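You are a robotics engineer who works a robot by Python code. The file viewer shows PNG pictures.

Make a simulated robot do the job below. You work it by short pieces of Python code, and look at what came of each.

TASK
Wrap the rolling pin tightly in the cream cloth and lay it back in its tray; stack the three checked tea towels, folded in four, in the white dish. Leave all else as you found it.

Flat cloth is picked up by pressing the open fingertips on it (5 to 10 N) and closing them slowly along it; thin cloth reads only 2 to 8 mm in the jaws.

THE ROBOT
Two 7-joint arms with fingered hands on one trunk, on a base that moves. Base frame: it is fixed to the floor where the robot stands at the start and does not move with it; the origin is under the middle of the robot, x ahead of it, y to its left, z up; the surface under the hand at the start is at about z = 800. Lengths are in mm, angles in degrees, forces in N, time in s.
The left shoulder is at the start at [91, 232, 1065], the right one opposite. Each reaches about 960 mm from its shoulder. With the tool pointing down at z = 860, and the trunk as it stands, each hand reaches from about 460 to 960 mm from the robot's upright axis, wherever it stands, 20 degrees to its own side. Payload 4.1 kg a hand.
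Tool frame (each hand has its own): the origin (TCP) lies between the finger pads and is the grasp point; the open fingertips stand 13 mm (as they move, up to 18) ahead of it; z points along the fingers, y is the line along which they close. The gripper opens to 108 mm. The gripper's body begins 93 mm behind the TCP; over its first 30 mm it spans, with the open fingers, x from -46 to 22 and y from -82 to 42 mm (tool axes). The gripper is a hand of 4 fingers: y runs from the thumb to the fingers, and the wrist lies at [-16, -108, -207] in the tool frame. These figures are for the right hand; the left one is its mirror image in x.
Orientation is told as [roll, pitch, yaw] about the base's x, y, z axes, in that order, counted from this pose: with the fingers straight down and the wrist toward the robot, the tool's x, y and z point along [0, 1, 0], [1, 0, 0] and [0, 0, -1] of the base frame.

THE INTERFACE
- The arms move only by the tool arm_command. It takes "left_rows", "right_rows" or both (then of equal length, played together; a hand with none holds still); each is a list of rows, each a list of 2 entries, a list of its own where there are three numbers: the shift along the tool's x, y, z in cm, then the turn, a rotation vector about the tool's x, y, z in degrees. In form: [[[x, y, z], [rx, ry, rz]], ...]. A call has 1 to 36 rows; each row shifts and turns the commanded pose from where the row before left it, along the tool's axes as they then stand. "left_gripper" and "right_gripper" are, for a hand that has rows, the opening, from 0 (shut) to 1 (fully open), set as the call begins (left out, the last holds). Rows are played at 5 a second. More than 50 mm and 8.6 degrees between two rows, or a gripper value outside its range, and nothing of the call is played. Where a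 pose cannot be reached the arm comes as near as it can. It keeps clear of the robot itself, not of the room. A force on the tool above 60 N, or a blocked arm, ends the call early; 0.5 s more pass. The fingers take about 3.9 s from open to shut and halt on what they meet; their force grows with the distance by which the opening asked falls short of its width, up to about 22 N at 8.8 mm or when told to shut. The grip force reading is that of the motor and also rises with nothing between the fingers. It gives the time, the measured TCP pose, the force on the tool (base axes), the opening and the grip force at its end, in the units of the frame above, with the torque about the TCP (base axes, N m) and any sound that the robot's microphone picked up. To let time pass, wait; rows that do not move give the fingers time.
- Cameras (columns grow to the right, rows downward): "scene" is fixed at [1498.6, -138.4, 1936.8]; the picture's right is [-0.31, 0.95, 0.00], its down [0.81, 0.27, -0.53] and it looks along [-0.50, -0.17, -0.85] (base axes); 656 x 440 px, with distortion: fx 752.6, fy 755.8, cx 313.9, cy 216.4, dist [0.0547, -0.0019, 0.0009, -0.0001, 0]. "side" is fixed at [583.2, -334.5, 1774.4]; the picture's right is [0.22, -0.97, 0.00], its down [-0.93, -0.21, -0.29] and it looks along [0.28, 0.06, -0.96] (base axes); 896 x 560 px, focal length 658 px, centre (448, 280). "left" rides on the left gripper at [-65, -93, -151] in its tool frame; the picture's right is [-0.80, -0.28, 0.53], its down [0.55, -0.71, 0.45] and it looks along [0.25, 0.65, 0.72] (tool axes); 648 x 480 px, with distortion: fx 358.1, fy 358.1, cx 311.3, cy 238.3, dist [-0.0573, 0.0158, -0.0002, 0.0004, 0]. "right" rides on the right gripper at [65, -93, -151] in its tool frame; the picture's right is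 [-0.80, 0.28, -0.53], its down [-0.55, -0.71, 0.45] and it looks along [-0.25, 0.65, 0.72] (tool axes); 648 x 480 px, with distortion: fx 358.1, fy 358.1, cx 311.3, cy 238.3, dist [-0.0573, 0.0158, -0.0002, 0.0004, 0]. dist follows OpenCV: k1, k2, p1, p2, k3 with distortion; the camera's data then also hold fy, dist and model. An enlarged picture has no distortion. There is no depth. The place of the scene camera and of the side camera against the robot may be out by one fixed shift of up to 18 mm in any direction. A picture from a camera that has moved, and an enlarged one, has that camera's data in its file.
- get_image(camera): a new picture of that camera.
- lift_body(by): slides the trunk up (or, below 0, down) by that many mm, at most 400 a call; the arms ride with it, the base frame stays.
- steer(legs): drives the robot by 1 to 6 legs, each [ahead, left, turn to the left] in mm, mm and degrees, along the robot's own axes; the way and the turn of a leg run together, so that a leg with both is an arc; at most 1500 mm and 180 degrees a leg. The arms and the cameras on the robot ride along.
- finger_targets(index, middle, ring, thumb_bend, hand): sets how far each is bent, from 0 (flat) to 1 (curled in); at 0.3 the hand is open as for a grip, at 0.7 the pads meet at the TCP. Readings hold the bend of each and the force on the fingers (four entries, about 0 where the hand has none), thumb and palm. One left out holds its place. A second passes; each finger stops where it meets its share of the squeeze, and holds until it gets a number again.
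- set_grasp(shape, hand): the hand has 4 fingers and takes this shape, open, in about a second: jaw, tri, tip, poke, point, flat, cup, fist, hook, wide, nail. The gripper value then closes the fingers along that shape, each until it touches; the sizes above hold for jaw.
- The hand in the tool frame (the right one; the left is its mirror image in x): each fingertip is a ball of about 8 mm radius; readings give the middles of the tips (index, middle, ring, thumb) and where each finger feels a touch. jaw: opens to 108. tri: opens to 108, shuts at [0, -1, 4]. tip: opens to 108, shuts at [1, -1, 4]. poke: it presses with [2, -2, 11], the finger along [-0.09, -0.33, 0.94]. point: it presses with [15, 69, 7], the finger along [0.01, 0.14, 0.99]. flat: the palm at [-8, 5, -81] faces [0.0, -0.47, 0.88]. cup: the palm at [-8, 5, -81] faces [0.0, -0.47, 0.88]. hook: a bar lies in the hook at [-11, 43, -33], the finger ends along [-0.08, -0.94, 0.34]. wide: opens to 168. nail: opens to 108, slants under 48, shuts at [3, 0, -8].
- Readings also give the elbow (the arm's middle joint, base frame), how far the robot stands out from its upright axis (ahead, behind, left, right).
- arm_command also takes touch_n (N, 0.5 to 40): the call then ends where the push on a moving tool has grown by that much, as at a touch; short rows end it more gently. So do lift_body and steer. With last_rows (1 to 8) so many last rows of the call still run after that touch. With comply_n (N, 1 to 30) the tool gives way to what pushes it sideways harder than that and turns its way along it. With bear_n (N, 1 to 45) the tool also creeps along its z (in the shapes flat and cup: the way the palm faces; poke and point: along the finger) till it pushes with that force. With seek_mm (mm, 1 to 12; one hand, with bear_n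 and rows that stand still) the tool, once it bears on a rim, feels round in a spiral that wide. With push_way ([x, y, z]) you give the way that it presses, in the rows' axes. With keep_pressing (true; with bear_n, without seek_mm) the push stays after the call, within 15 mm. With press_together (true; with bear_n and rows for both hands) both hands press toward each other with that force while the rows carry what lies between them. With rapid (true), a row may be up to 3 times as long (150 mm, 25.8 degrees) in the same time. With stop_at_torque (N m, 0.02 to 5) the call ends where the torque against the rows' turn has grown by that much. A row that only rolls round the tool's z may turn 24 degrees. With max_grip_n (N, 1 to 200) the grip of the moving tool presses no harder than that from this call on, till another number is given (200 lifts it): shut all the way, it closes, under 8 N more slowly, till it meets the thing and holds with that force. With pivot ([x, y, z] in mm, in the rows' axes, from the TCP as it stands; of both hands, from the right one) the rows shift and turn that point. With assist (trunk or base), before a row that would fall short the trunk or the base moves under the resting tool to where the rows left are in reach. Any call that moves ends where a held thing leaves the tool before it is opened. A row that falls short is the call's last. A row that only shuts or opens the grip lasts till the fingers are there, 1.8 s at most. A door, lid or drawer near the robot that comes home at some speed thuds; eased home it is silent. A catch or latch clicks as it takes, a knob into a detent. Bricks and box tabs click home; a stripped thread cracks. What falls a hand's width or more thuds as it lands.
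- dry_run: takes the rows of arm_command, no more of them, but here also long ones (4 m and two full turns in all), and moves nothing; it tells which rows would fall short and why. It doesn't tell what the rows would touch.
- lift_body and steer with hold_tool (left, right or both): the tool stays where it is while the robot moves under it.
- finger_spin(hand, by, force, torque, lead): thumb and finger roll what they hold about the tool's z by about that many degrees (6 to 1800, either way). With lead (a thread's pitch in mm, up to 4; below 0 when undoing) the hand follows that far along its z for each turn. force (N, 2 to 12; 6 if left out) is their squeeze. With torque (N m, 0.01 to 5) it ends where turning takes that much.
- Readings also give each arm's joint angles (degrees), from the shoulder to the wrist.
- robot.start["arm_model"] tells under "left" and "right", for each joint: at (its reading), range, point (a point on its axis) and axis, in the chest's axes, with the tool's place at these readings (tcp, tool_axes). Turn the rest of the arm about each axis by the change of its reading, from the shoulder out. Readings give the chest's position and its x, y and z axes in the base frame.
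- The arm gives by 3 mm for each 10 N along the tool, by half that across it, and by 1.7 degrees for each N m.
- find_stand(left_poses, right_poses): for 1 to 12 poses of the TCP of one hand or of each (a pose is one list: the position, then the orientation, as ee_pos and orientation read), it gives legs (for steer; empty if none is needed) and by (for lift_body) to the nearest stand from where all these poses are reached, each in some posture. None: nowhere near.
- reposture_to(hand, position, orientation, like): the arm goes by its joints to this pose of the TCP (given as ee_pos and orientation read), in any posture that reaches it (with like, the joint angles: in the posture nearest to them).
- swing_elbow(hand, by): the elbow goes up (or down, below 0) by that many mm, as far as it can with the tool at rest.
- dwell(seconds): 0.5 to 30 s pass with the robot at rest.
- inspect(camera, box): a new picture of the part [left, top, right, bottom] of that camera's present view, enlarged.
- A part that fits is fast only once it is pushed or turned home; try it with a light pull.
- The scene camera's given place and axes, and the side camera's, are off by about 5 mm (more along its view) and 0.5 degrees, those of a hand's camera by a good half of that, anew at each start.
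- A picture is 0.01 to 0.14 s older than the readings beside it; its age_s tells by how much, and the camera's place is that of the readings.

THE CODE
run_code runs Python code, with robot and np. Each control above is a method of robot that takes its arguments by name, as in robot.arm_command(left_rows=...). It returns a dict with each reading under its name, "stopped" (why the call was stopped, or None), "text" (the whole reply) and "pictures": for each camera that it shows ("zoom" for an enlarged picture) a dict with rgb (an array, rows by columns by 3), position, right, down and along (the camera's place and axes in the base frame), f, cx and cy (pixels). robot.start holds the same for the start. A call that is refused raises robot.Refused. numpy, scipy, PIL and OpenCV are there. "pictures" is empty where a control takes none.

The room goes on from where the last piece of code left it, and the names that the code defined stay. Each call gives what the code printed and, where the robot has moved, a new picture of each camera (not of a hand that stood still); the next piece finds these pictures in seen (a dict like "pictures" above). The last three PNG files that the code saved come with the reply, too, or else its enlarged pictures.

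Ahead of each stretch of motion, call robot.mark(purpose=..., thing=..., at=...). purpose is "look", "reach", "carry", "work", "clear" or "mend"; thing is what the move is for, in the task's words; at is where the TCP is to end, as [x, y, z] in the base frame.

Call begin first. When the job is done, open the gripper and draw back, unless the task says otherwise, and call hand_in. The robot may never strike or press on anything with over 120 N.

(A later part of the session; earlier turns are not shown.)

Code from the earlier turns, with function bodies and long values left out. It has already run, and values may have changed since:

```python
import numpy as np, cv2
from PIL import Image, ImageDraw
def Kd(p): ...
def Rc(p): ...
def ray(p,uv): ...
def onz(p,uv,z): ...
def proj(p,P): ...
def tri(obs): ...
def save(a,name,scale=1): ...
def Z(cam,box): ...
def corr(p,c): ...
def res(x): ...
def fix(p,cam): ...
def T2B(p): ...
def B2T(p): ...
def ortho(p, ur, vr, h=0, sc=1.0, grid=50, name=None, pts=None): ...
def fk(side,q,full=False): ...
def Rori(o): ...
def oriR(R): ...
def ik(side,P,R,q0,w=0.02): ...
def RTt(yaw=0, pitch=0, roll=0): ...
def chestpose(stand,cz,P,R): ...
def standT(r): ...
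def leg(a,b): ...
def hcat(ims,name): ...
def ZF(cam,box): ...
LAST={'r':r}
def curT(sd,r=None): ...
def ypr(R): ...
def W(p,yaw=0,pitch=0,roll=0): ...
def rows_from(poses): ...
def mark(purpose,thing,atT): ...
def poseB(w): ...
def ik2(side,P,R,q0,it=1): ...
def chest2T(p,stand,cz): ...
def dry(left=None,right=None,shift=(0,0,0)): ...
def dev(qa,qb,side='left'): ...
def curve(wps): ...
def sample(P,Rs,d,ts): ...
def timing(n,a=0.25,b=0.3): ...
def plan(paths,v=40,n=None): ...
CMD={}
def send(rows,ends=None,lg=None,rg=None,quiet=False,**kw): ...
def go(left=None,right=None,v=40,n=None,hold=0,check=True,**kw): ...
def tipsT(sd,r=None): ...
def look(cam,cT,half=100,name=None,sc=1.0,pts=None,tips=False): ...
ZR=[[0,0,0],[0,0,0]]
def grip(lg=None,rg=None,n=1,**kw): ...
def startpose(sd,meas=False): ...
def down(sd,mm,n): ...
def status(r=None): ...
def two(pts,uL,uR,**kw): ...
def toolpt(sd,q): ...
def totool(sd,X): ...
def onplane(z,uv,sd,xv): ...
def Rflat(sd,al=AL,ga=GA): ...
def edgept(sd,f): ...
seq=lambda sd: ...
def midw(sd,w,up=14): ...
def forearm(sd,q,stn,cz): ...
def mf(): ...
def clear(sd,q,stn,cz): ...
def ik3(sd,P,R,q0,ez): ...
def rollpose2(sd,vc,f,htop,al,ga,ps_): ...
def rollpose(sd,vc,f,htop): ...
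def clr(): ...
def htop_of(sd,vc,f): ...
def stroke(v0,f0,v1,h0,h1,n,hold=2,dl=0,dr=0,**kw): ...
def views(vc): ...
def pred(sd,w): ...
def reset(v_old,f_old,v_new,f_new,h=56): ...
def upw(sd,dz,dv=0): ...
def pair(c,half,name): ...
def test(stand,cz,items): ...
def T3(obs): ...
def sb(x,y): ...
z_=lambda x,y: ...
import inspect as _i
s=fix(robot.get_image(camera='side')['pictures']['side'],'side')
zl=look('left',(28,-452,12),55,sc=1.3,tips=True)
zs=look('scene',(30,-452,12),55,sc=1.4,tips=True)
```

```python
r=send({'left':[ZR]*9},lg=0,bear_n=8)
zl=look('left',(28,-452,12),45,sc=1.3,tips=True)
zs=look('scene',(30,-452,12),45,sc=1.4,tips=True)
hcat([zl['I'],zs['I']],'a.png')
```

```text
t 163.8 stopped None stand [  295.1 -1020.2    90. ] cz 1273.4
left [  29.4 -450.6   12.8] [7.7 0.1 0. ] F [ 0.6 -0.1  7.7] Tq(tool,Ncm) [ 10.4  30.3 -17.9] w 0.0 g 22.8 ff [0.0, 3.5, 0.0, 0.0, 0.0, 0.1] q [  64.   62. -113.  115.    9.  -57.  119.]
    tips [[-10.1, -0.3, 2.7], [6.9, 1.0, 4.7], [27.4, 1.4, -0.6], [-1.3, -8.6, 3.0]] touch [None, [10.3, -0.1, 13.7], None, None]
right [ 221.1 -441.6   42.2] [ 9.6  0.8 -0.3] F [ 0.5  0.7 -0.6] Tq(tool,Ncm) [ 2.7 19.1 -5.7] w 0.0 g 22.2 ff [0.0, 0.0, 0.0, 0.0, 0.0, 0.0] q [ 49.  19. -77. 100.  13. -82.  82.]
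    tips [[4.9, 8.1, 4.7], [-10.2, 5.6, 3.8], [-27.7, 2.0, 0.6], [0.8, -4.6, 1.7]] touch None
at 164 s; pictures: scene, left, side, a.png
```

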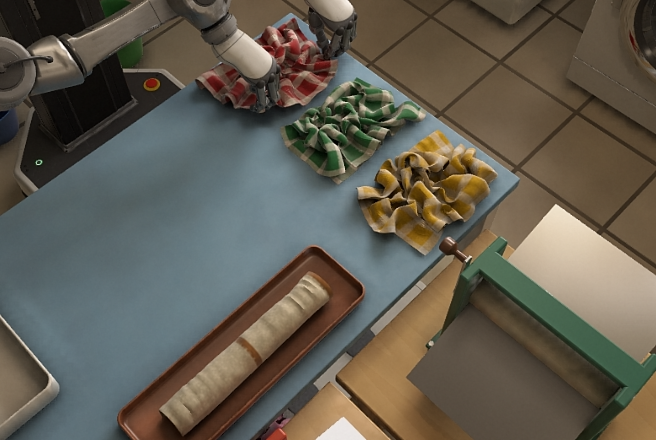

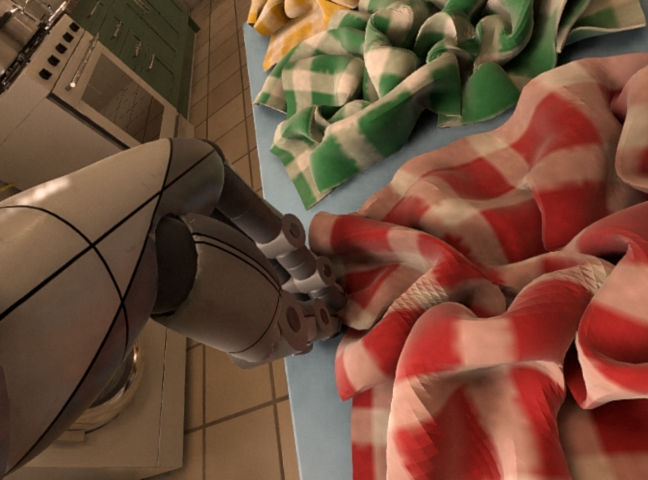

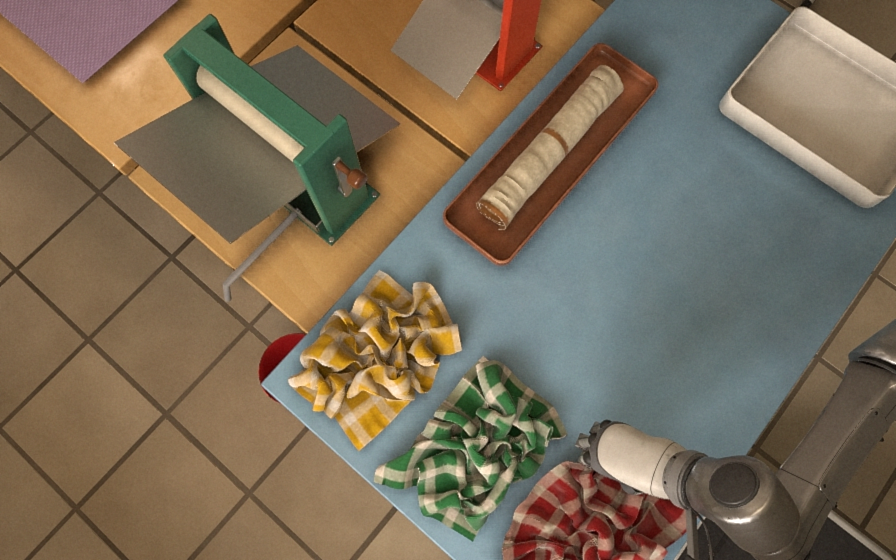

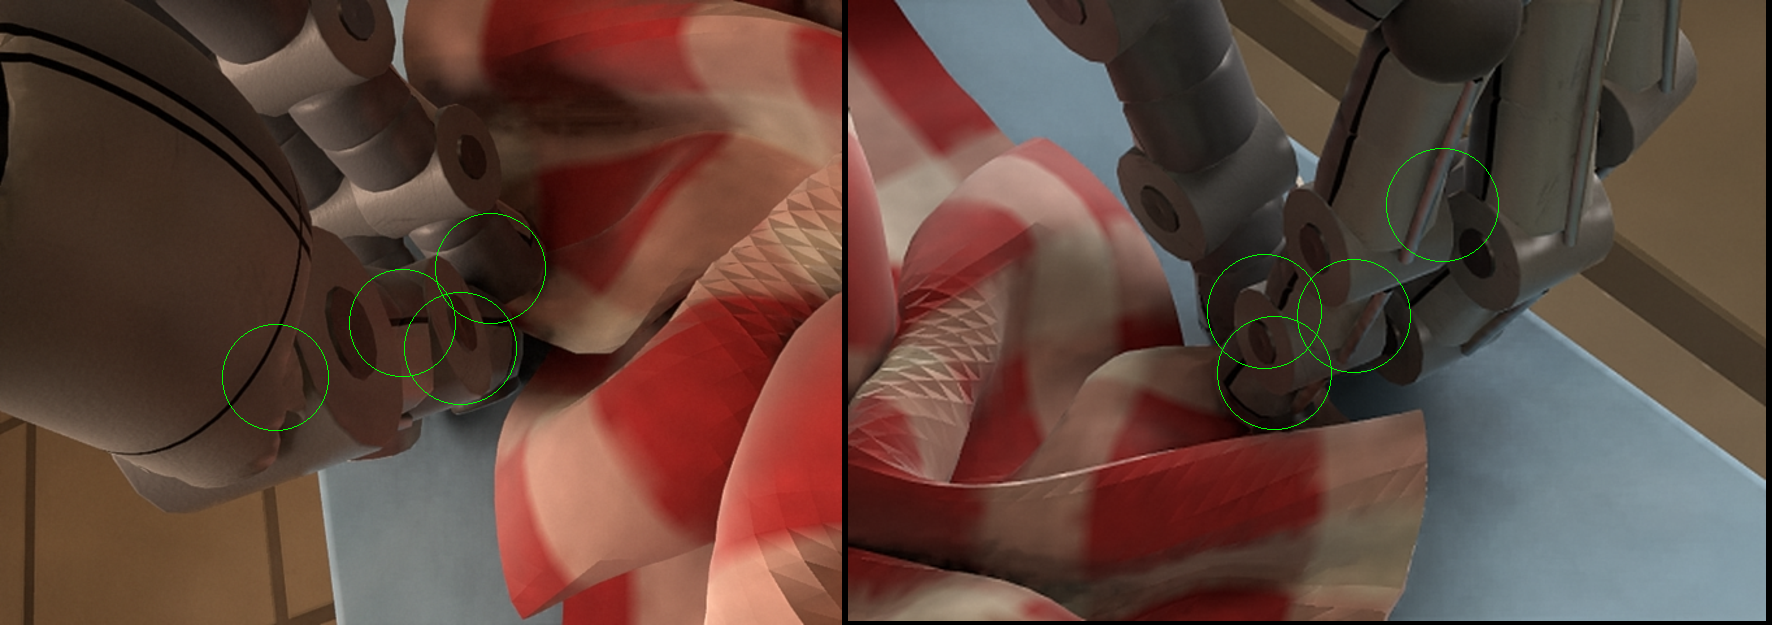

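```python
mark('carry','red tea towel',(420,-440,340))
pl,Rl=curT('left'); pr,Rr=curT('right')
r=go(left=[W(pl+[0,0,30],8,0),W((70,-450,150),4,8),W((160,-440,340),0,18)],right=[W(pr+[3,0,20],9,1),W((290,-447,155),4,8),W((420,-440,340),0,18)],n=14)
print(clr())
```

```text
t 168.1 stopped None stand [  295.1 -1020.2    90. ] cz 1274.3
left [ 159.  -440.3  337.4] [ 0.2 17.8 -0.1] F [1.2 0.3 0.6] Tq(tool,Ncm) [ 4.  27.5 -0.6] w 0.0 g 22.1 ff [0.0, 0.0, 0.0, 0.0, 0.1, 0.1] q [  95.   65. -101.  143.   29.  -80.  113.]
    tips [[-12.2, 3.7, 4.2], [6.9, 2.5, 6.1], [27.4, 1.4, -0.6], [-2.2, -0.8, 1.4]] touch None
right [ 420.8 -440.7  339.7] [ 0.2 18.  -0.1] F [0.7 0.4 0.4] Tq(tool,Ncm) [23.7  7.1  1.2] w 0.0 g 21.9 ff [0.1, 0.1, 0.0, 0.0, 0.1, 0.0] q [  55.   47.  -52.  141.   23. -106.   80.]
    tips [[4.9, 8.1, 4.7], [-10.0, 5.0, 4.1], [-27.7, 2.0, 0.6], [0.8, -4.6, 1.7]] touch None
{'left': 409, 'right': 341}
at 168 s; pictures: scene, right, left, side
```

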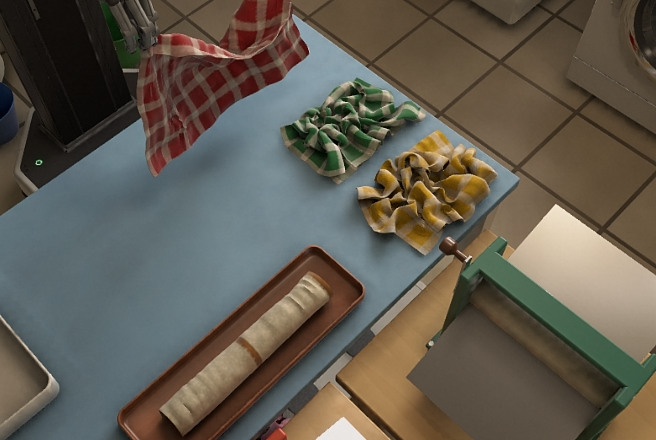

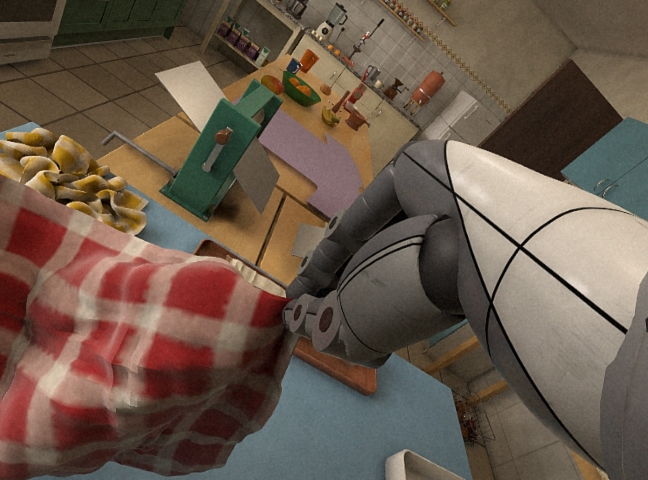

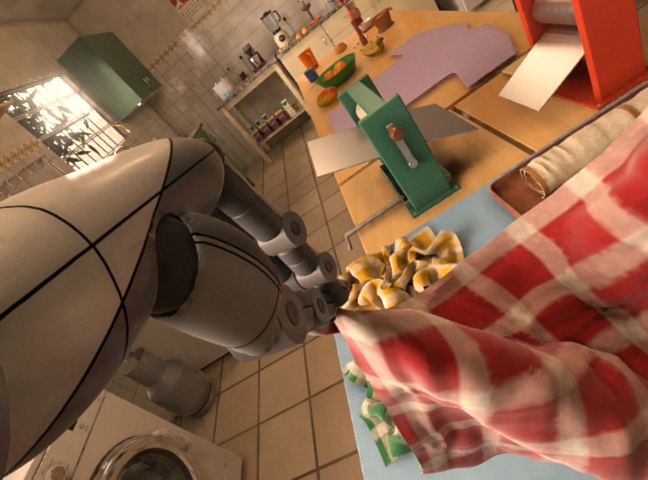

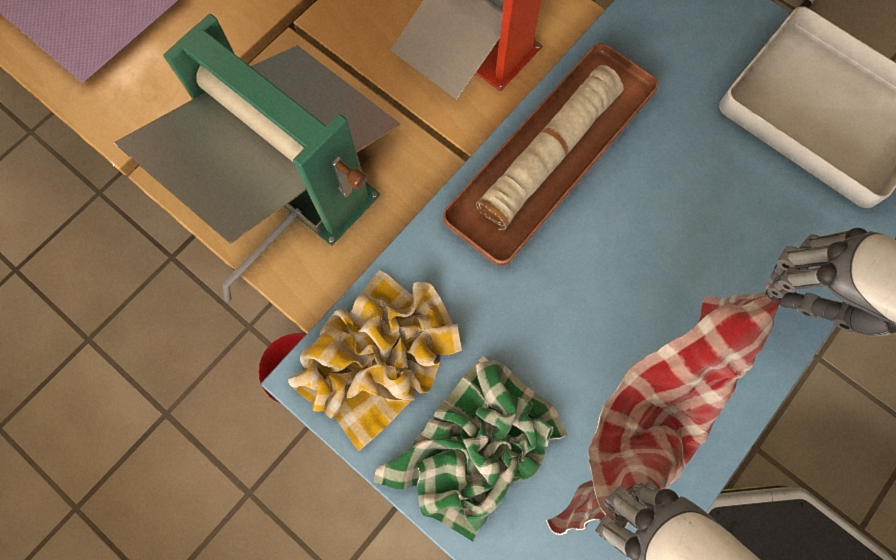

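```python
zs=ZF('scene',[110,0,330,190]); zd=ZF('side',[520,260,830,560])
def gridimg(z,sc=1.5,step=50):
    I=Image.fromarray(z['rgb']).resize((int(z['rgb'].shape[1]*sc),int(z['rgb'].shape[0]*sc)),Image.BICUBIC); D=ImageDraw.Draw(I,'RGBA')
    for x in range(0,z['rgb'].shape[1],step):
        D.line([(x*sc,0),(x*sc,I.height)],fill=(255,255,255,50)); D.text((x*sc+2,2),str(x),fill=(255,255,0,255))
    for y in range(0,z['rgb'].shape[0],step):
        D.line([(0,y*sc),(I.width,y*sc)],fill=(255,255,255,50)); D.text((2,y*sc+2),str(y),fill=(255,255,0,255))
    return I
gridimg(zs,2).save('a.png'); gridimg(zd,1.6).save('b.png')
print(zs['rgb'].shape,zd['rgb'].shape)
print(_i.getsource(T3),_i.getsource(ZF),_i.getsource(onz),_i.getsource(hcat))
```

```text
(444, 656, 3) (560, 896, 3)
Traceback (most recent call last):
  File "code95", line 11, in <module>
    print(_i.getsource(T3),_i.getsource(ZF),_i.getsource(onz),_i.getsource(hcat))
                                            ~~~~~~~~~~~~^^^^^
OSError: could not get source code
at 171 s; pictures: a.png, b.png
```

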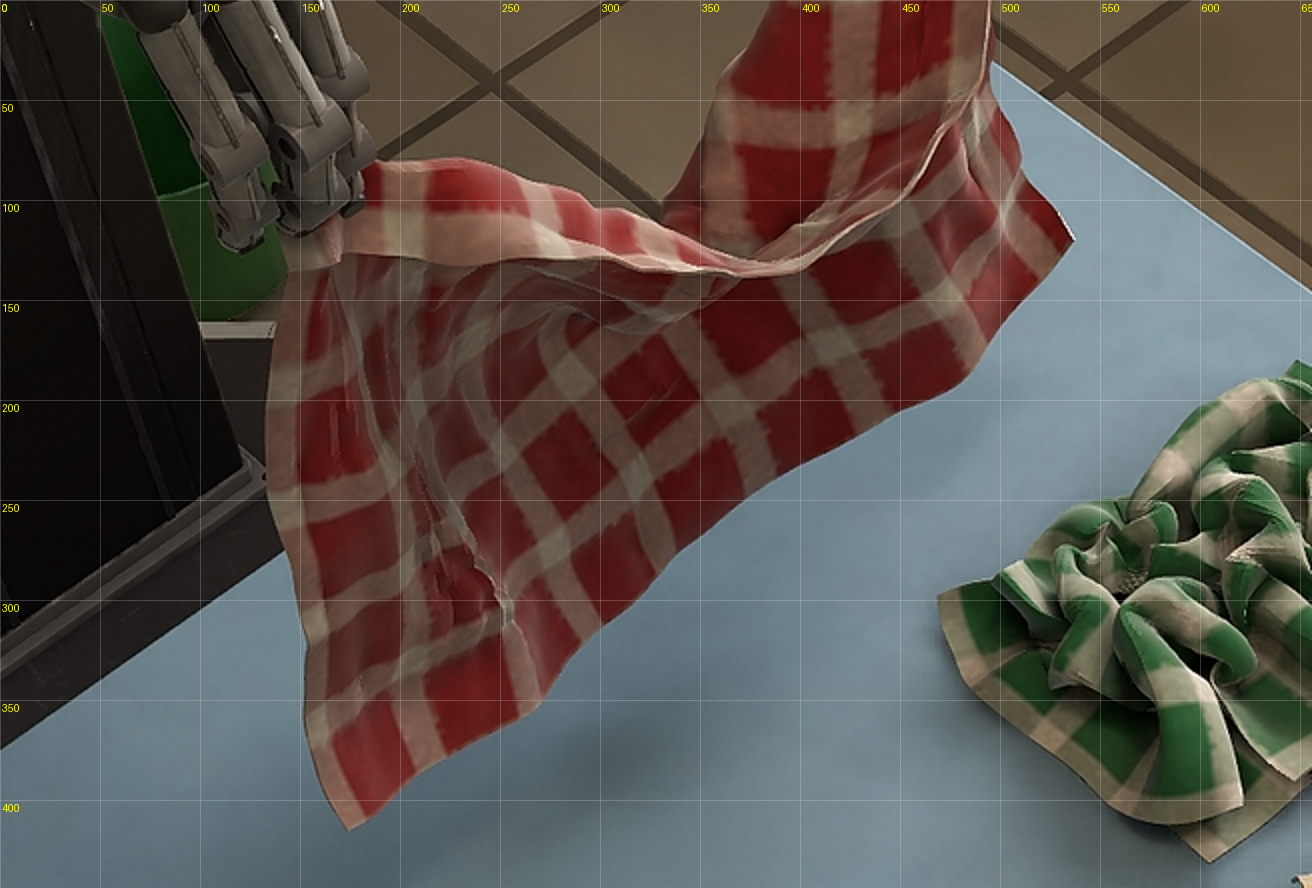

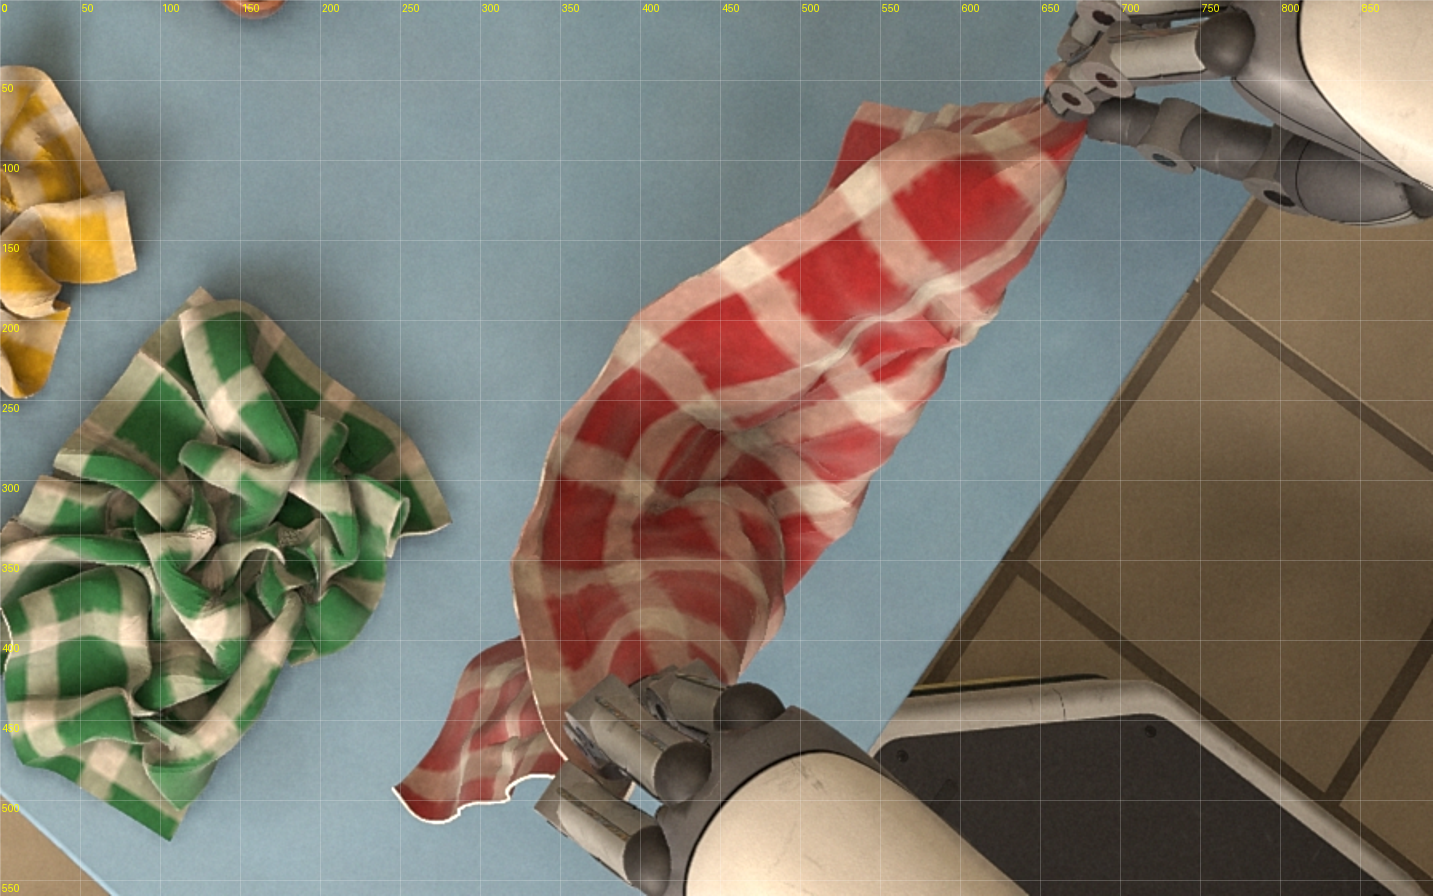

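```python
zs=ZF('scene',[110,0,330,190]); zd=ZF('side',[520,260,830,560])
a=T3([(zs,(174,415)),(zd,(539,64))]); b=T3([(zs,(537,120)),(zd,(245,494))]); print(a,b)
# top edge stripes
for s_,d_ in [((207,125),(535,105)),((280,128),(455,165)),((340,137),(397,200)),((405,132),(350,265)),((458,85),(320,350))]:
    print(T3([(zs,s_),(zd,d_)]))
gridimg(zs,2).save('a.png'); gridimg(zd,1.6).save('b.png'); status(robot.get_image(camera='side'))
```

```text
(array([ 490.1, -412.1,   87.3]), [0.7, 0.7]) (array([ 111. , -426.1,   93.4]), [0.5, 0.5])
(array([ 386.7, -413.4,  292.4]), [21.7, 21.7])
(array([ 339.4, -402.3,  263.7]), [22.3, 22.3])
(array([ 305.5, -388.6,  241.9]), [19.7, 19.7])
(array([ 258.4, -387.7,  214.7]), [13.2, 13.2])
(array([ 203.2, -399.7,  213.6]), [8.2, 8.2])
Traceback (most recent call last):
  File "code96", line 6, in <module>
    gridimg(zs,2).save('a.png'); gridimg(zd,1.6).save('b.png'); status(robot.get_image(camera='side'))
                                                                ~~~~~~^^^^^^^^^^^^^^^^^^^^^^^^^^^^^^^^
  File "code40", line 4, in status
    print('t',r['t'],'stopped',r['stopped'],'stand',standT(r),'cz',r['chest position'][2])
              ~^^^^^
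KeyError: 't'
at 171 s; pictures: a.png, b.png
```

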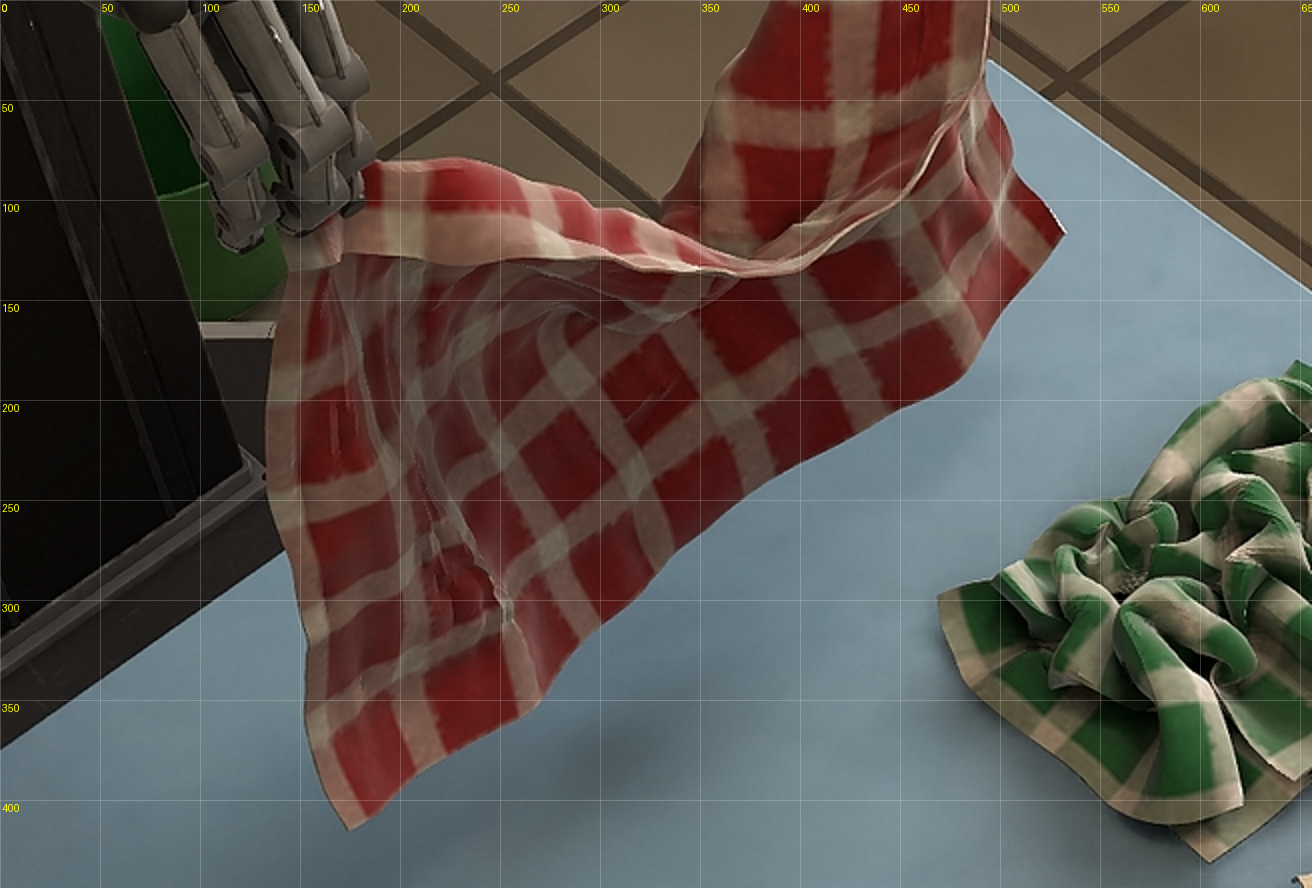

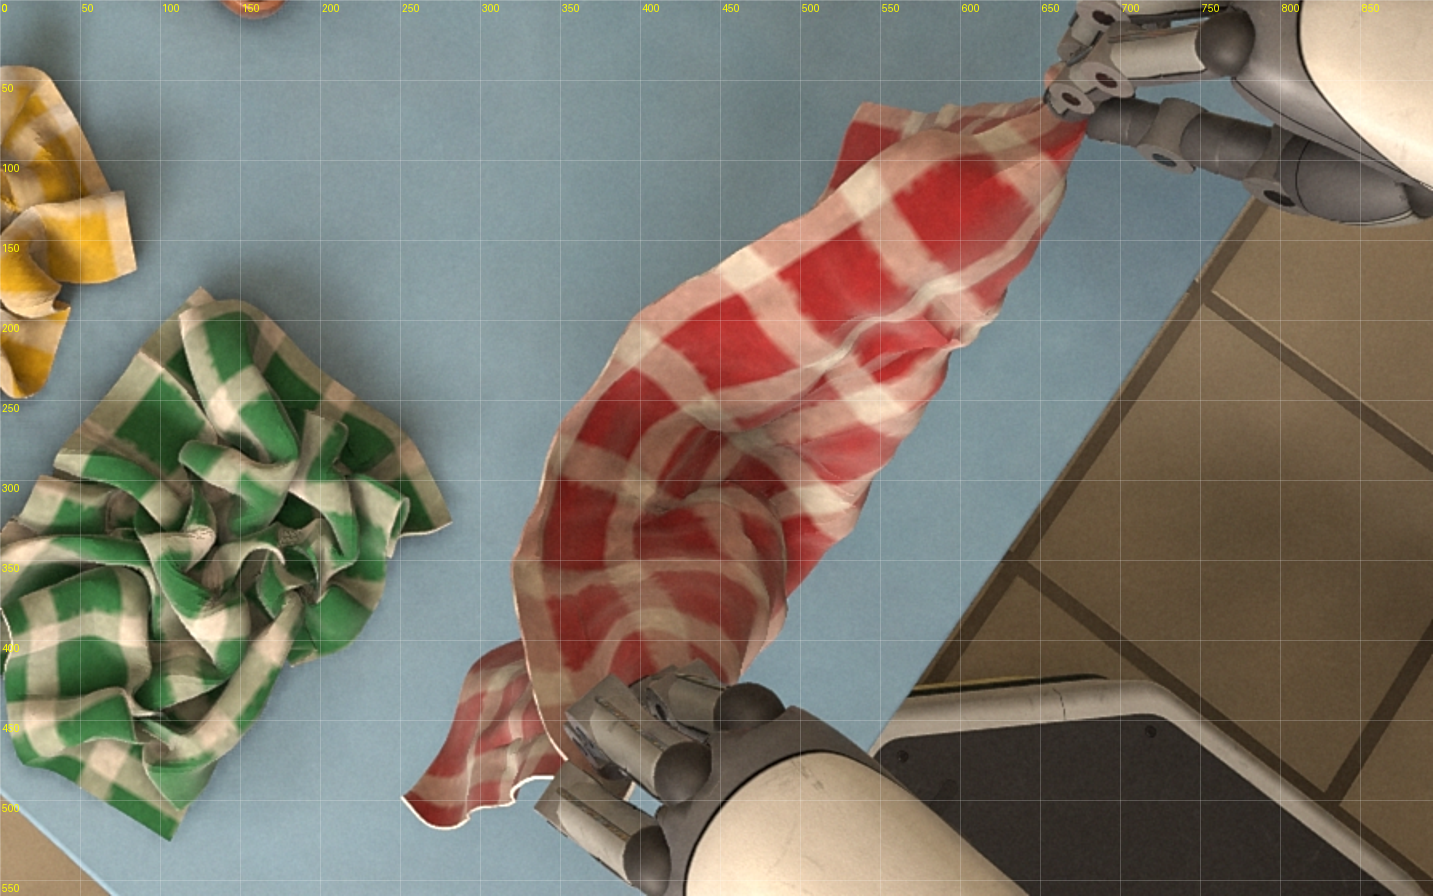

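```python
PHI=-18.; S0=np.array([530,-395.])
def SP(a,s,h,S=None,phi=None):
    S=S0 if S is None else S; ph=np.radians(PHI if phi is None else phi)
    e=np.array([np.cos(ph),np.sin(ph)]); n_=np.array([-np.sin(ph),np.cos(ph)])
    q=S+a*e+s*n_; return np.array([q[0],q[1],h])
def toS(p,S=None,phi=None):
    S=S0 if S is None else S; ph=np.radians(PHI if phi is None else phi)
    e=np.array([np.cos(ph),np.sin(ph)]); n_=np.array([-np.sin(ph),np.cos(ph)])
    d=np.array(p[:2])-S; return np.array([d@e,d@n_]+list(p[2:]))
for su in (420,480):
    items=[]
    for s_,h_,pt in [(115,295,18),(-100,100,12),(35,16,2)]:
        items+=[('left',SP(-175,s_,h_).round(),(PHI,pt)),('right',SP(175,s_,h_).round(),(PHI,pt))]
    test((su,-1020,90),1274,items)
for su in (760,820):
    test((su,-1020,90),1274,[('left',SP(0,-52,13).round(),(90+PHI-15,0)),('right',SP(0,52,13).round(),(90+PHI+15,0)),
      ('left',SP(0,-52,240).round(),(90+PHI-15,0)),('right',SP(0,52,240).round(),(90+PHI+15,0)),
      ('left',(870,-300,240),(-15,0)),('right',(974,-300,240),(15,0)),('left',(870,-490,20),(-15,0)),('right',(974,-490,20),(15,0))])
```

```text
stand (420, -1020, 90) cz 1274
   left [ 399. -232.  295.] (-18.0, 18) [ 65.  33. -57.  94.  29. -64.  57.] err 0 margin 50 elbow [  65. -579.  372.]
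   right [ 732. -340.  295.] (-18.0, 18) [ 48.  65. -52. 122.  23. -85.  83.] err 0 margin 22 elbow [ 959. -710.  398.]
   left [ 333. -436.  100.] (-18.0, 12) [ 22.  28. -46. 120.   3. -73.  44.] err 0 margin 24 elbow [  30. -777.  160.]
   right [ 666. -544.  100.] (-18.0, 12) [ -6.  11. -25. 133. -25. -86.  38.] err 0 margin 11 elbow [ 715. -958.   94.]
   left [ 374. -308.   16.] (-18.0, 2) [ 51.  29. -73.  84.  24. -53.  62.] err 0 margin 52 elbow [  64. -626.  277.]
   right [ 707. -416.   16.] (-18.0, 2) [ 12.  28. -28. 106.  -0. -79.  54.] err 0 margin 36 elbow [ 821. -832.  144.]
stand (480, -1020, 90) cz 1274
   left [ 399. -232.  295.] (-18.0, 18) [ 57.  34. -45.  97.  29. -67.  45.] err 0 margin 47 elbow [ 102. -604.  332.]
   right [ 732. -340.  295.] (-18.0, 18) [ 62.  63. -68. 124.  25. -88.  95.] err 0 margin 20 elbow [ 994. -668.  442.]
   left [ 333. -436.  100.] (-18.0, 12) [ 19.  36. -42. 122.   9. -69.  43.] err 0 margin 22 elbow [  41. -799.  177.]
   right [ 666. -544.  100.] (-18.0, 12) [ -4.   5. -32. 130. -33. -88.  40.] err 0 margin 14 elbow [ 738. -947.   90.]
   left [ 374. -308.   16.] (-18.0, 2) [ 49.  36. -72.  87.  26. -50.  59.] err 0 margin 57 elbow [  80. -643.  283.]
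   right [ 707. -416.   16.] (-18.0, 2) [ 35.  48. -68. 109.  10. -78.  94.] err 0 margin 35 elbow [ 959. -727.  264.]
stand (760, -1020, 90) cz 1274
   left [ 514. -444.   13.] (57.0, 0) [ 14.  -0. -16.  96. -33. -98.  69.] err 0 margin 17 elbow [ 537. -826.  108.]
   right [ 546. -346.   13.] (87.0, 0) [ 72. -12. -59.  21.  91. -51. -56.] err 2 margin 11 elbow [ 815. -616.  347.]
   left [ 514. -444.  240.] (57.0, 0) [  91.   61. -100.  130.   64.  -96.  147.] err 0 margin 14 elbow [ 293. -627.  566.]
   right [ 546. -346.  240.] (87.0, 0) [ 83.   9. -63.  63.  91. -61. -23.] err 0 margin 32 elbow [ 923. -551.  439.]
   left (870, -300, 240) (-15, 0) [ 85.  22. -82.  85.  51. -67.  75.] err 0 margin 45 elbow [ 515. -542.  465.]
   right (974, -300, 240) (15, 0) [ 57.  55. -54. 105.  52. -68.  46.] err 0 margin 39 elbow [1245. -651.  396.]
   left (870, -490, 20) (-15, 0) [ 52.  16. -86. 101.  14. -80.  87.] err 0 margin 35 elbow [ 489. -628.  246.]
   right (974, -490, 20) (15, 0) [ 13.  44. -44. 121.  15. -67.  45.] err 0 margin 23 elbow [1243. -842.  196.]
stand (820, -1020, 90) cz 1274
   left [ 514. -444.   13.] (57.0, 0) [ 12.   3. -10.  98. -30. -95.  64.] err 0 margin 20 elbow [ 571. -831.  106.]
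   right [ 546. -346.   13.] (87.0, 0) [ 73. -16. -64.  21.  91. -44. -51.] err 24 margin 7 elbow [ 851. -631.  349.]
   left [ 514. -444.  240.] (57.0, 0) [ 84.  69. -95. 131.  59. -96. 139.] err 0 margin 13 elbow [ 304. -668.  546.]
   right [ 546. -346.  240.] (87.0, 0) [ 88.  -2. -62.  45.  94. -60. -29.] err 0 margin 21 elbow [ 904. -572.  454.]
   left (870, -300, 240) (-15, 0) [ 82.  30. -81.  93.  50. -67.  74.] err 0 margin 48 elbow [ 518. -548.  463.]
   right (974, -300, 240) (15, 0) [ 61.  50. -59. 105.  49. -70.  53.] err 0 margin 39 elbow [1273. -624.  399.]
   left (870, -490, 20) (-15, 0) [ 47.  24. -83. 107.  11. -79.  83.] err 0 margin 36 elbow [ 492. -648.  236.]
   right (974, -490, 20) (15, 0) [ 15.  36. -48. 120.  10. -73.  47.] err 0 margin 24 elbow [1260. -821.  171.]
at 171 s; pictures: none, as the robot has not moved
```

```python
for st,cz in [((880,-1020,115),1274),((880,-1020,115),1200),((950,-1020,125),1230)]:
    test(st,cz,[('left',SP(0,-52,13).round(),(90+PHI-15,0)),('right',SP(0,52,13).round(),(90+PHI+15,0)),
      ('left',SP(0,-52,240).round(),(90+PHI-15,0)),('right',SP(0,52,240).round(),(90+PHI+15,0)),
      ('left',(870,-300,240),(-15,0)),('right',(974,-300,240),(15,0)),('left',(870,-490,20),(-15,0)),('right',(974,-490,20),(15,0)),('left',(870,-320,20),(-15,0)),('right',(974,-320,20),(15,0))])
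for st in [(400,-1040,80),(380,-1040,72)]:
    items=[]
    for s_,h_,pt in [(115,295,18),(-100,100,12),(35,16,2)]:
        items+=[('left',SP(-175,s_,h_).round(),(PHI,pt)),('right',SP(175,s_,h_).round(),(PHI,pt))]
    test(st,1274,items)
```

```text
stand (880, -1020, 115) cz 1274
   left [ 514. -444.   13.] (57.0, 0) [ 54.  26. -79.  87.  24. -87. 111.] err 0 margin 28 elbow [ 408. -793.  282.]
   right [ 546. -346.   13.] (87.0, 0) [ 60.  17. -64.  56.  76. -44. -21.] err 0 margin 40 elbow [ 932. -518.  308.]
   left [ 514. -444.  240.] (57.0, 0) [ 92.  41. -96. 109.  59. -86. 124.] err 0 margin 29 elbow [ 367. -754.  542.]
   right [ 546. -346.  240.] (87.0, 0) [ 75.  31. -63.  78.  81. -58.  -3.] err 0 margin 54 elbow [ 973. -465.  429.]
   left (870, -300, 240) (-15, 0) [ 92.   2. -83.  68.  61. -55.  55.] err 0 margin 25 elbow [ 593. -651.  471.]
   right (974, -300, 240) (15, 0) [ 37.  78. -42. 123.  47. -71.  67.] err 0 margin 21 elbow [1318. -564.  429.]
   left (870, -490, 20) (-15, 0) [ 56.   7. -89.  94.  18. -66.  71.] err 0 margin 30 elbow [ 525. -745.  255.]
   right (974, -490, 20) (15, 0) [ -9.  39. -28. 130.   0. -76.  52.] err 0 margin 14 elbow [1285. -788.  166.]
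   left (870, -320, 20) (-15, 0) [ 70.  -9. -90.  50.  43. -42.  55.] err 0 margin 14 elbow [ 636. -688.  323.]
   right (974, -320, 20) (15, 0) [ 11.  47. -29. 107.  18. -66.  51.] err 0 margin 37 elbow [1264. -654.  211.]
stand (880, -1020, 115) cz 1200
   left [ 514. -444.   13.] (57.0, 0) [ 68.  33. -88.  97.  38. -88. 119.] err 0 margin 27 elbow [ 376. -766.  300.]
   right [ 546. -346.   13.] (87.0, 0) [ 64.  23. -65.  67.  75. -49. -12.] err 0 margin 46 elbow [ 956. -494.  268.]
   left [ 514. -444.  240.] (57.0, 0) [102.  44. -98. 110.  68. -85. 122.] err 0 margin 30 elbow [ 376. -765.  534.]
   right [ 546. -346.  240.] (87.0, 0) [ 81.  33. -61.  79.  86. -62.  -2.] err 0 margin 53 elbow [ 972. -460.  399.]
   left (870, -300, 240) (-15, 0) [ 98.   4. -80.  69.  68. -58.  53.] err 0 margin 27 elbow [ 592. -651.  447.]
   right (974, -300, 240) (15, 0) [ 48.  84. -45. 125.  57. -73.  67.] err 0 margin 19 elbow [1319. -560.  414.]
   left (870, -490, 20) (-15, 0) [ 67.  10. -90. 103.  27. -70.  78.] err 0 margin 33 elbow [ 507. -707.  252.]
   right (974, -490, 20) (15, 0) [ -1.  55. -34. 141.   8. -84.  67.] err 0 margin 3 elbow [1330. -706.  164.]
   left (870, -320, 20) (-15, 0) [ 76.  -3. -87.  62.  46. -49.  58.] err 0 margin 20 elbow [ 602. -671.  292.]
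   right (974, -320, 20) (15, 0) [ 17.  60. -35. 116.  26. -69.  61.] err 0 margin 28 elbow [1300. -611.  214.]
stand (950, -1020, 125) cz 1230
   left [ 514. -444.   13.] (57.0, 0) [ 63.  22. -81.  80.  30. -80. 102.] err 0 margin 35 elbow [ 464. -826.  279.]
   right [ 546. -346.   13.] (87.0, 0) [ 61.  26. -63.  62.  73. -45. -10.] err 0 margin 49 elbow [ 958. -484.  285.]
   left [ 514. -444.  240.] (57.0, 0) [ 95.  35. -93.  97.  62. -81. 109.] err 0 margin 34 elbow [ 432. -811.  510.]
   right [ 546. -346.  240.] (87.0, 0) [ 77.  38. -61.  78.  82. -59.   2.] err 0 margin 56 elbow [ 980. -442.  413.]
   left (870, -300, 240) (-15, 0) [ 98.  -4. -80.  59.  73. -52.  40.] err 0 margin 19 elbow [ 651. -696.  459.]
   right (974, -300, 240) (15, 0) [ 34.  88. -38. 128.  52. -74.  76.] err 0 margin 16 elbow [1339. -518.  436.]
   left (870, -490, 20) (-15, 0) [ 63.   7. -89.  97.  27. -62.  65.] err 0 margin 30 elbow [ 546. -782.  255.]
   right (974, -490, 20) (15, 0) [-12.  20. -15. 137.  -6. -91.  38.] err 0 margin 7 elbow [1233. -796.   70.]
   left (870, -320, 20) (-15, 0) [ 77. -13. -90.  48.  56. -40.  42.] err 0 margin 10 elbow [ 679. -717.  315.]
   right (974, -320, 20) (15, 0) [  8.  57. -29. 116.  20. -71.  66.] err 0 margin 28 elbow [1315. -584.  217.]
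stand (400, -1040, 80) cz 1274
   left [ 399. -232.  295.] (-18.0, 18) [ 60.  43. -54.  98.  28. -66.  60.] err 0 margin 46 elbow [  53. -563.  374.]
   right [ 732. -340.  295.] (-18.0, 18) [ 56.  49. -54. 109.  22. -81.  74.] err 0 margin 34 elbow [ 920. -745.  373.]
   left [ 333. -436.  100.] (-18.0, 12) [ 15.  30. -37. 122.   2. -75.  44.] err 0 margin 22 elbow [  30. -772.  152.]
   right [ 666. -544.  100.] (-18.0, 12) [  5.  13. -31. 125. -19. -86.  40.] err 0 margin 19 elbow [ 724. -960.  100.]
   left [ 374. -308.   16.] (-18.0, 2) [ 47.  39. -70.  88.  23. -54.  67.] err 0 margin 56 elbow [  51. -607.  283.]
   right [ 707. -416.   16.] (-18.0, 2) [ 42.  43. -69.  98.  15. -67.  84.] err 0 margin 46 elbow [ 900. -789.  275.]
stand (380, -1040, 72) cz 1274
   left [ 399. -232.  295.] (-18.0, 18) [ 51.  47. -43. 104.  25. -72.  58.] err 0 margin 40 elbow [  54. -545.  344.]
   right [ 732. -340.  295.] (-18.0, 18) [ 72.  47. -73. 103.  28. -70.  83.] err 0 margin 41 elbow [ 913. -766.  443.]
   left [ 333. -436.  100.] (-18.0, 12) [  7.  29. -29. 126.  -2. -78.  42.] err 0 margin 18 elbow [  35. -767.  138.]
   right [ 666. -544.  100.] (-18.0, 12) [ 12.  15. -38. 121. -14. -84.  43.] err 0 margin 23 elbow [ 735. -965.  112.]
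   left [ 374. -308.   16.] (-18.0, 2) [ 33.  39. -51.  93.  18. -61.  58.] err 0 margin 51 elbow [  52. -617.  231.]
   right [ 707. -416.   16.] (-18.0, 2) [ 47.  35. -72.  91.  18. -64.  78.] err 0 margin 51 elbow [ 870. -812.  271.]
at 171 s; pictures: none, as the robot has not moved
```

```python
mark('carry','red tea towel',SP(172,115,300))
r=robot.steer(legs=[leg(standT(LAST['r']),(400,-1040,82))]); LAST['r']=r; CMD.clear(); status()
HW=172
r=go(left=[W(SP(-HW,115,300),PHI,18)],right=[W(SP(HW,115,300),PHI,18)],v=25,hold=2)
a=look('scene',SP(0,115,170),280,sc=1.6); b=look('side',SP(0,115,170),260,sc=1.2)
hcat([a['I'],b['I']],'a.png')
```

```text
t 172.9 stopped None stand [  398.1 -1040.9    82.2] cz 1274.3
left [ 347.7 -447.   337.6] [-7.9 18.   0. ] F [-0.3 -0.1  0.3] Tq(tool,Ncm) [ 6.2  8.3 -7.8] w 0.0 g 21.8 ff [0.1, 0.0, 0.1, 0.0, 0.1, 0.0] q [  95.   65. -101.  143.   29.  -81.  114.]
    tips [[-12.2, 3.7, 4.2], [6.9, 2.5, 6.1], [27.4, 1.4, -0.6], [-2.2, -0.8, 1.4]] touch None
right [ 605.8 -483.8  339.5] [-8.1 17.9  0.1] F [ 0.7 -0.2  0.5] Tq(tool,Ncm) [18.9 18.5 -8.7] w 0.0 g 22.3 ff [0.0, 0.0, 0.0, 0.1, 0.0, 0.0] q [  55.   47.  -52.  141.   23. -106.   80.]
    tips [[4.9, 8.1, 4.7], [-9.1, 5.0, 2.7], [-27.7, 2.0, 0.6], [0.8, -4.6, 1.7]] touch None
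t 176.3 stopped None stand [  397.8 -1040.9    82.2] cz 1274.9
left [ 402.3 -232.4  300.1] [-18.1  18.1  -0.1] F [ 1.4  0.1 -1.2] Tq(tool,Ncm) [ -5.   18.7 -13.9] w 0.0 g 22.1 ff [0.0, 0.0, 0.0, 0.1, 0.0, 0.0] q [  91.   51. -100.   98.   32.  -45.   92.]
    tips [[-12.2, 3.7, 4.2], [6.9, 2.5, 6.1], [27.4, 1.4, -0.6], [-2.2, -0.8, 1.4]] touch None
right [ 728.6 -338.3  300.3] [-17.9  18.3   0.1] F [-0.6 -0.4  0.9] Tq(tool,Ncm) [ 24.2 -24.1   1.5] w 0.0 g 22.3 ff [0.0, 0.0, 0.0, 0.0, 0.0, 0.0] q [ 53.  50. -49. 112.  21. -83.  72.]
    tips [[4.9, 8.1, 4.7], [-9.1, 5.0, 2.7], [-27.7, 2.0, 0.6], [0.8, -4.6, 1.7]] touch None
at 176 s; pictures: scene, right, left, side
```

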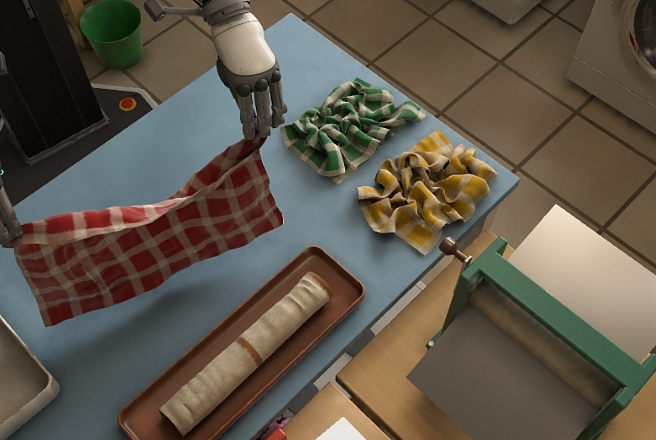

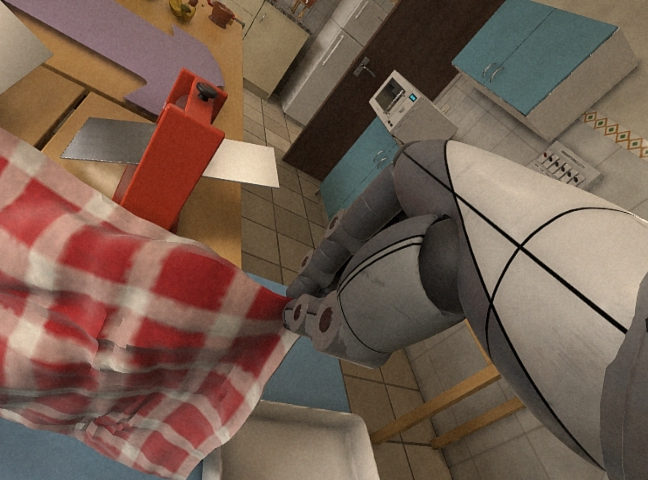

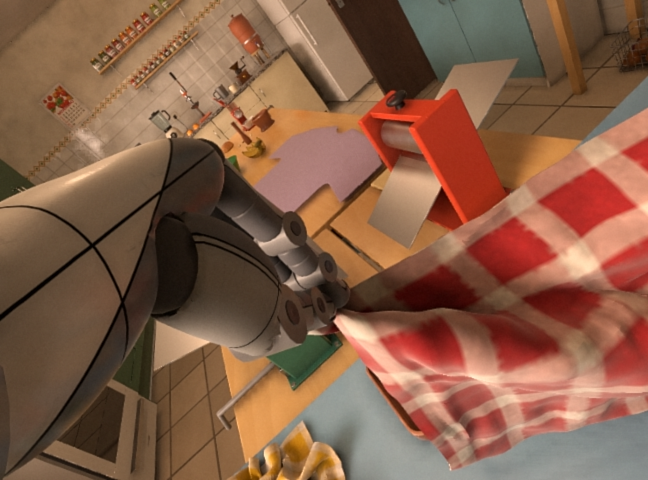

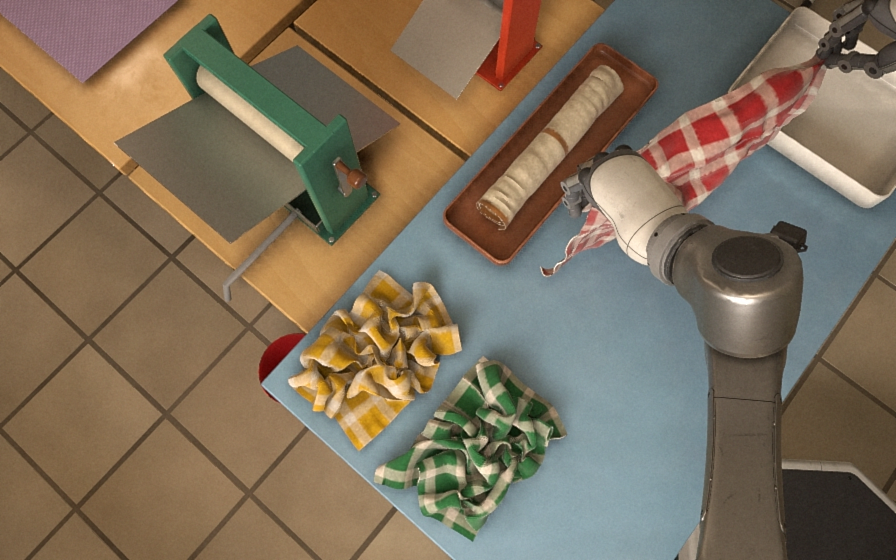

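```python
zs=ZF('scene',[0,120,310,340]); zd=ZF('side',[520,20,896,300])
gridimg(zs,2).save('a.png'); gridimg(zd,1.6).save('b.png')
```

```text
at 178 s; pictures: a.png, b.png
```

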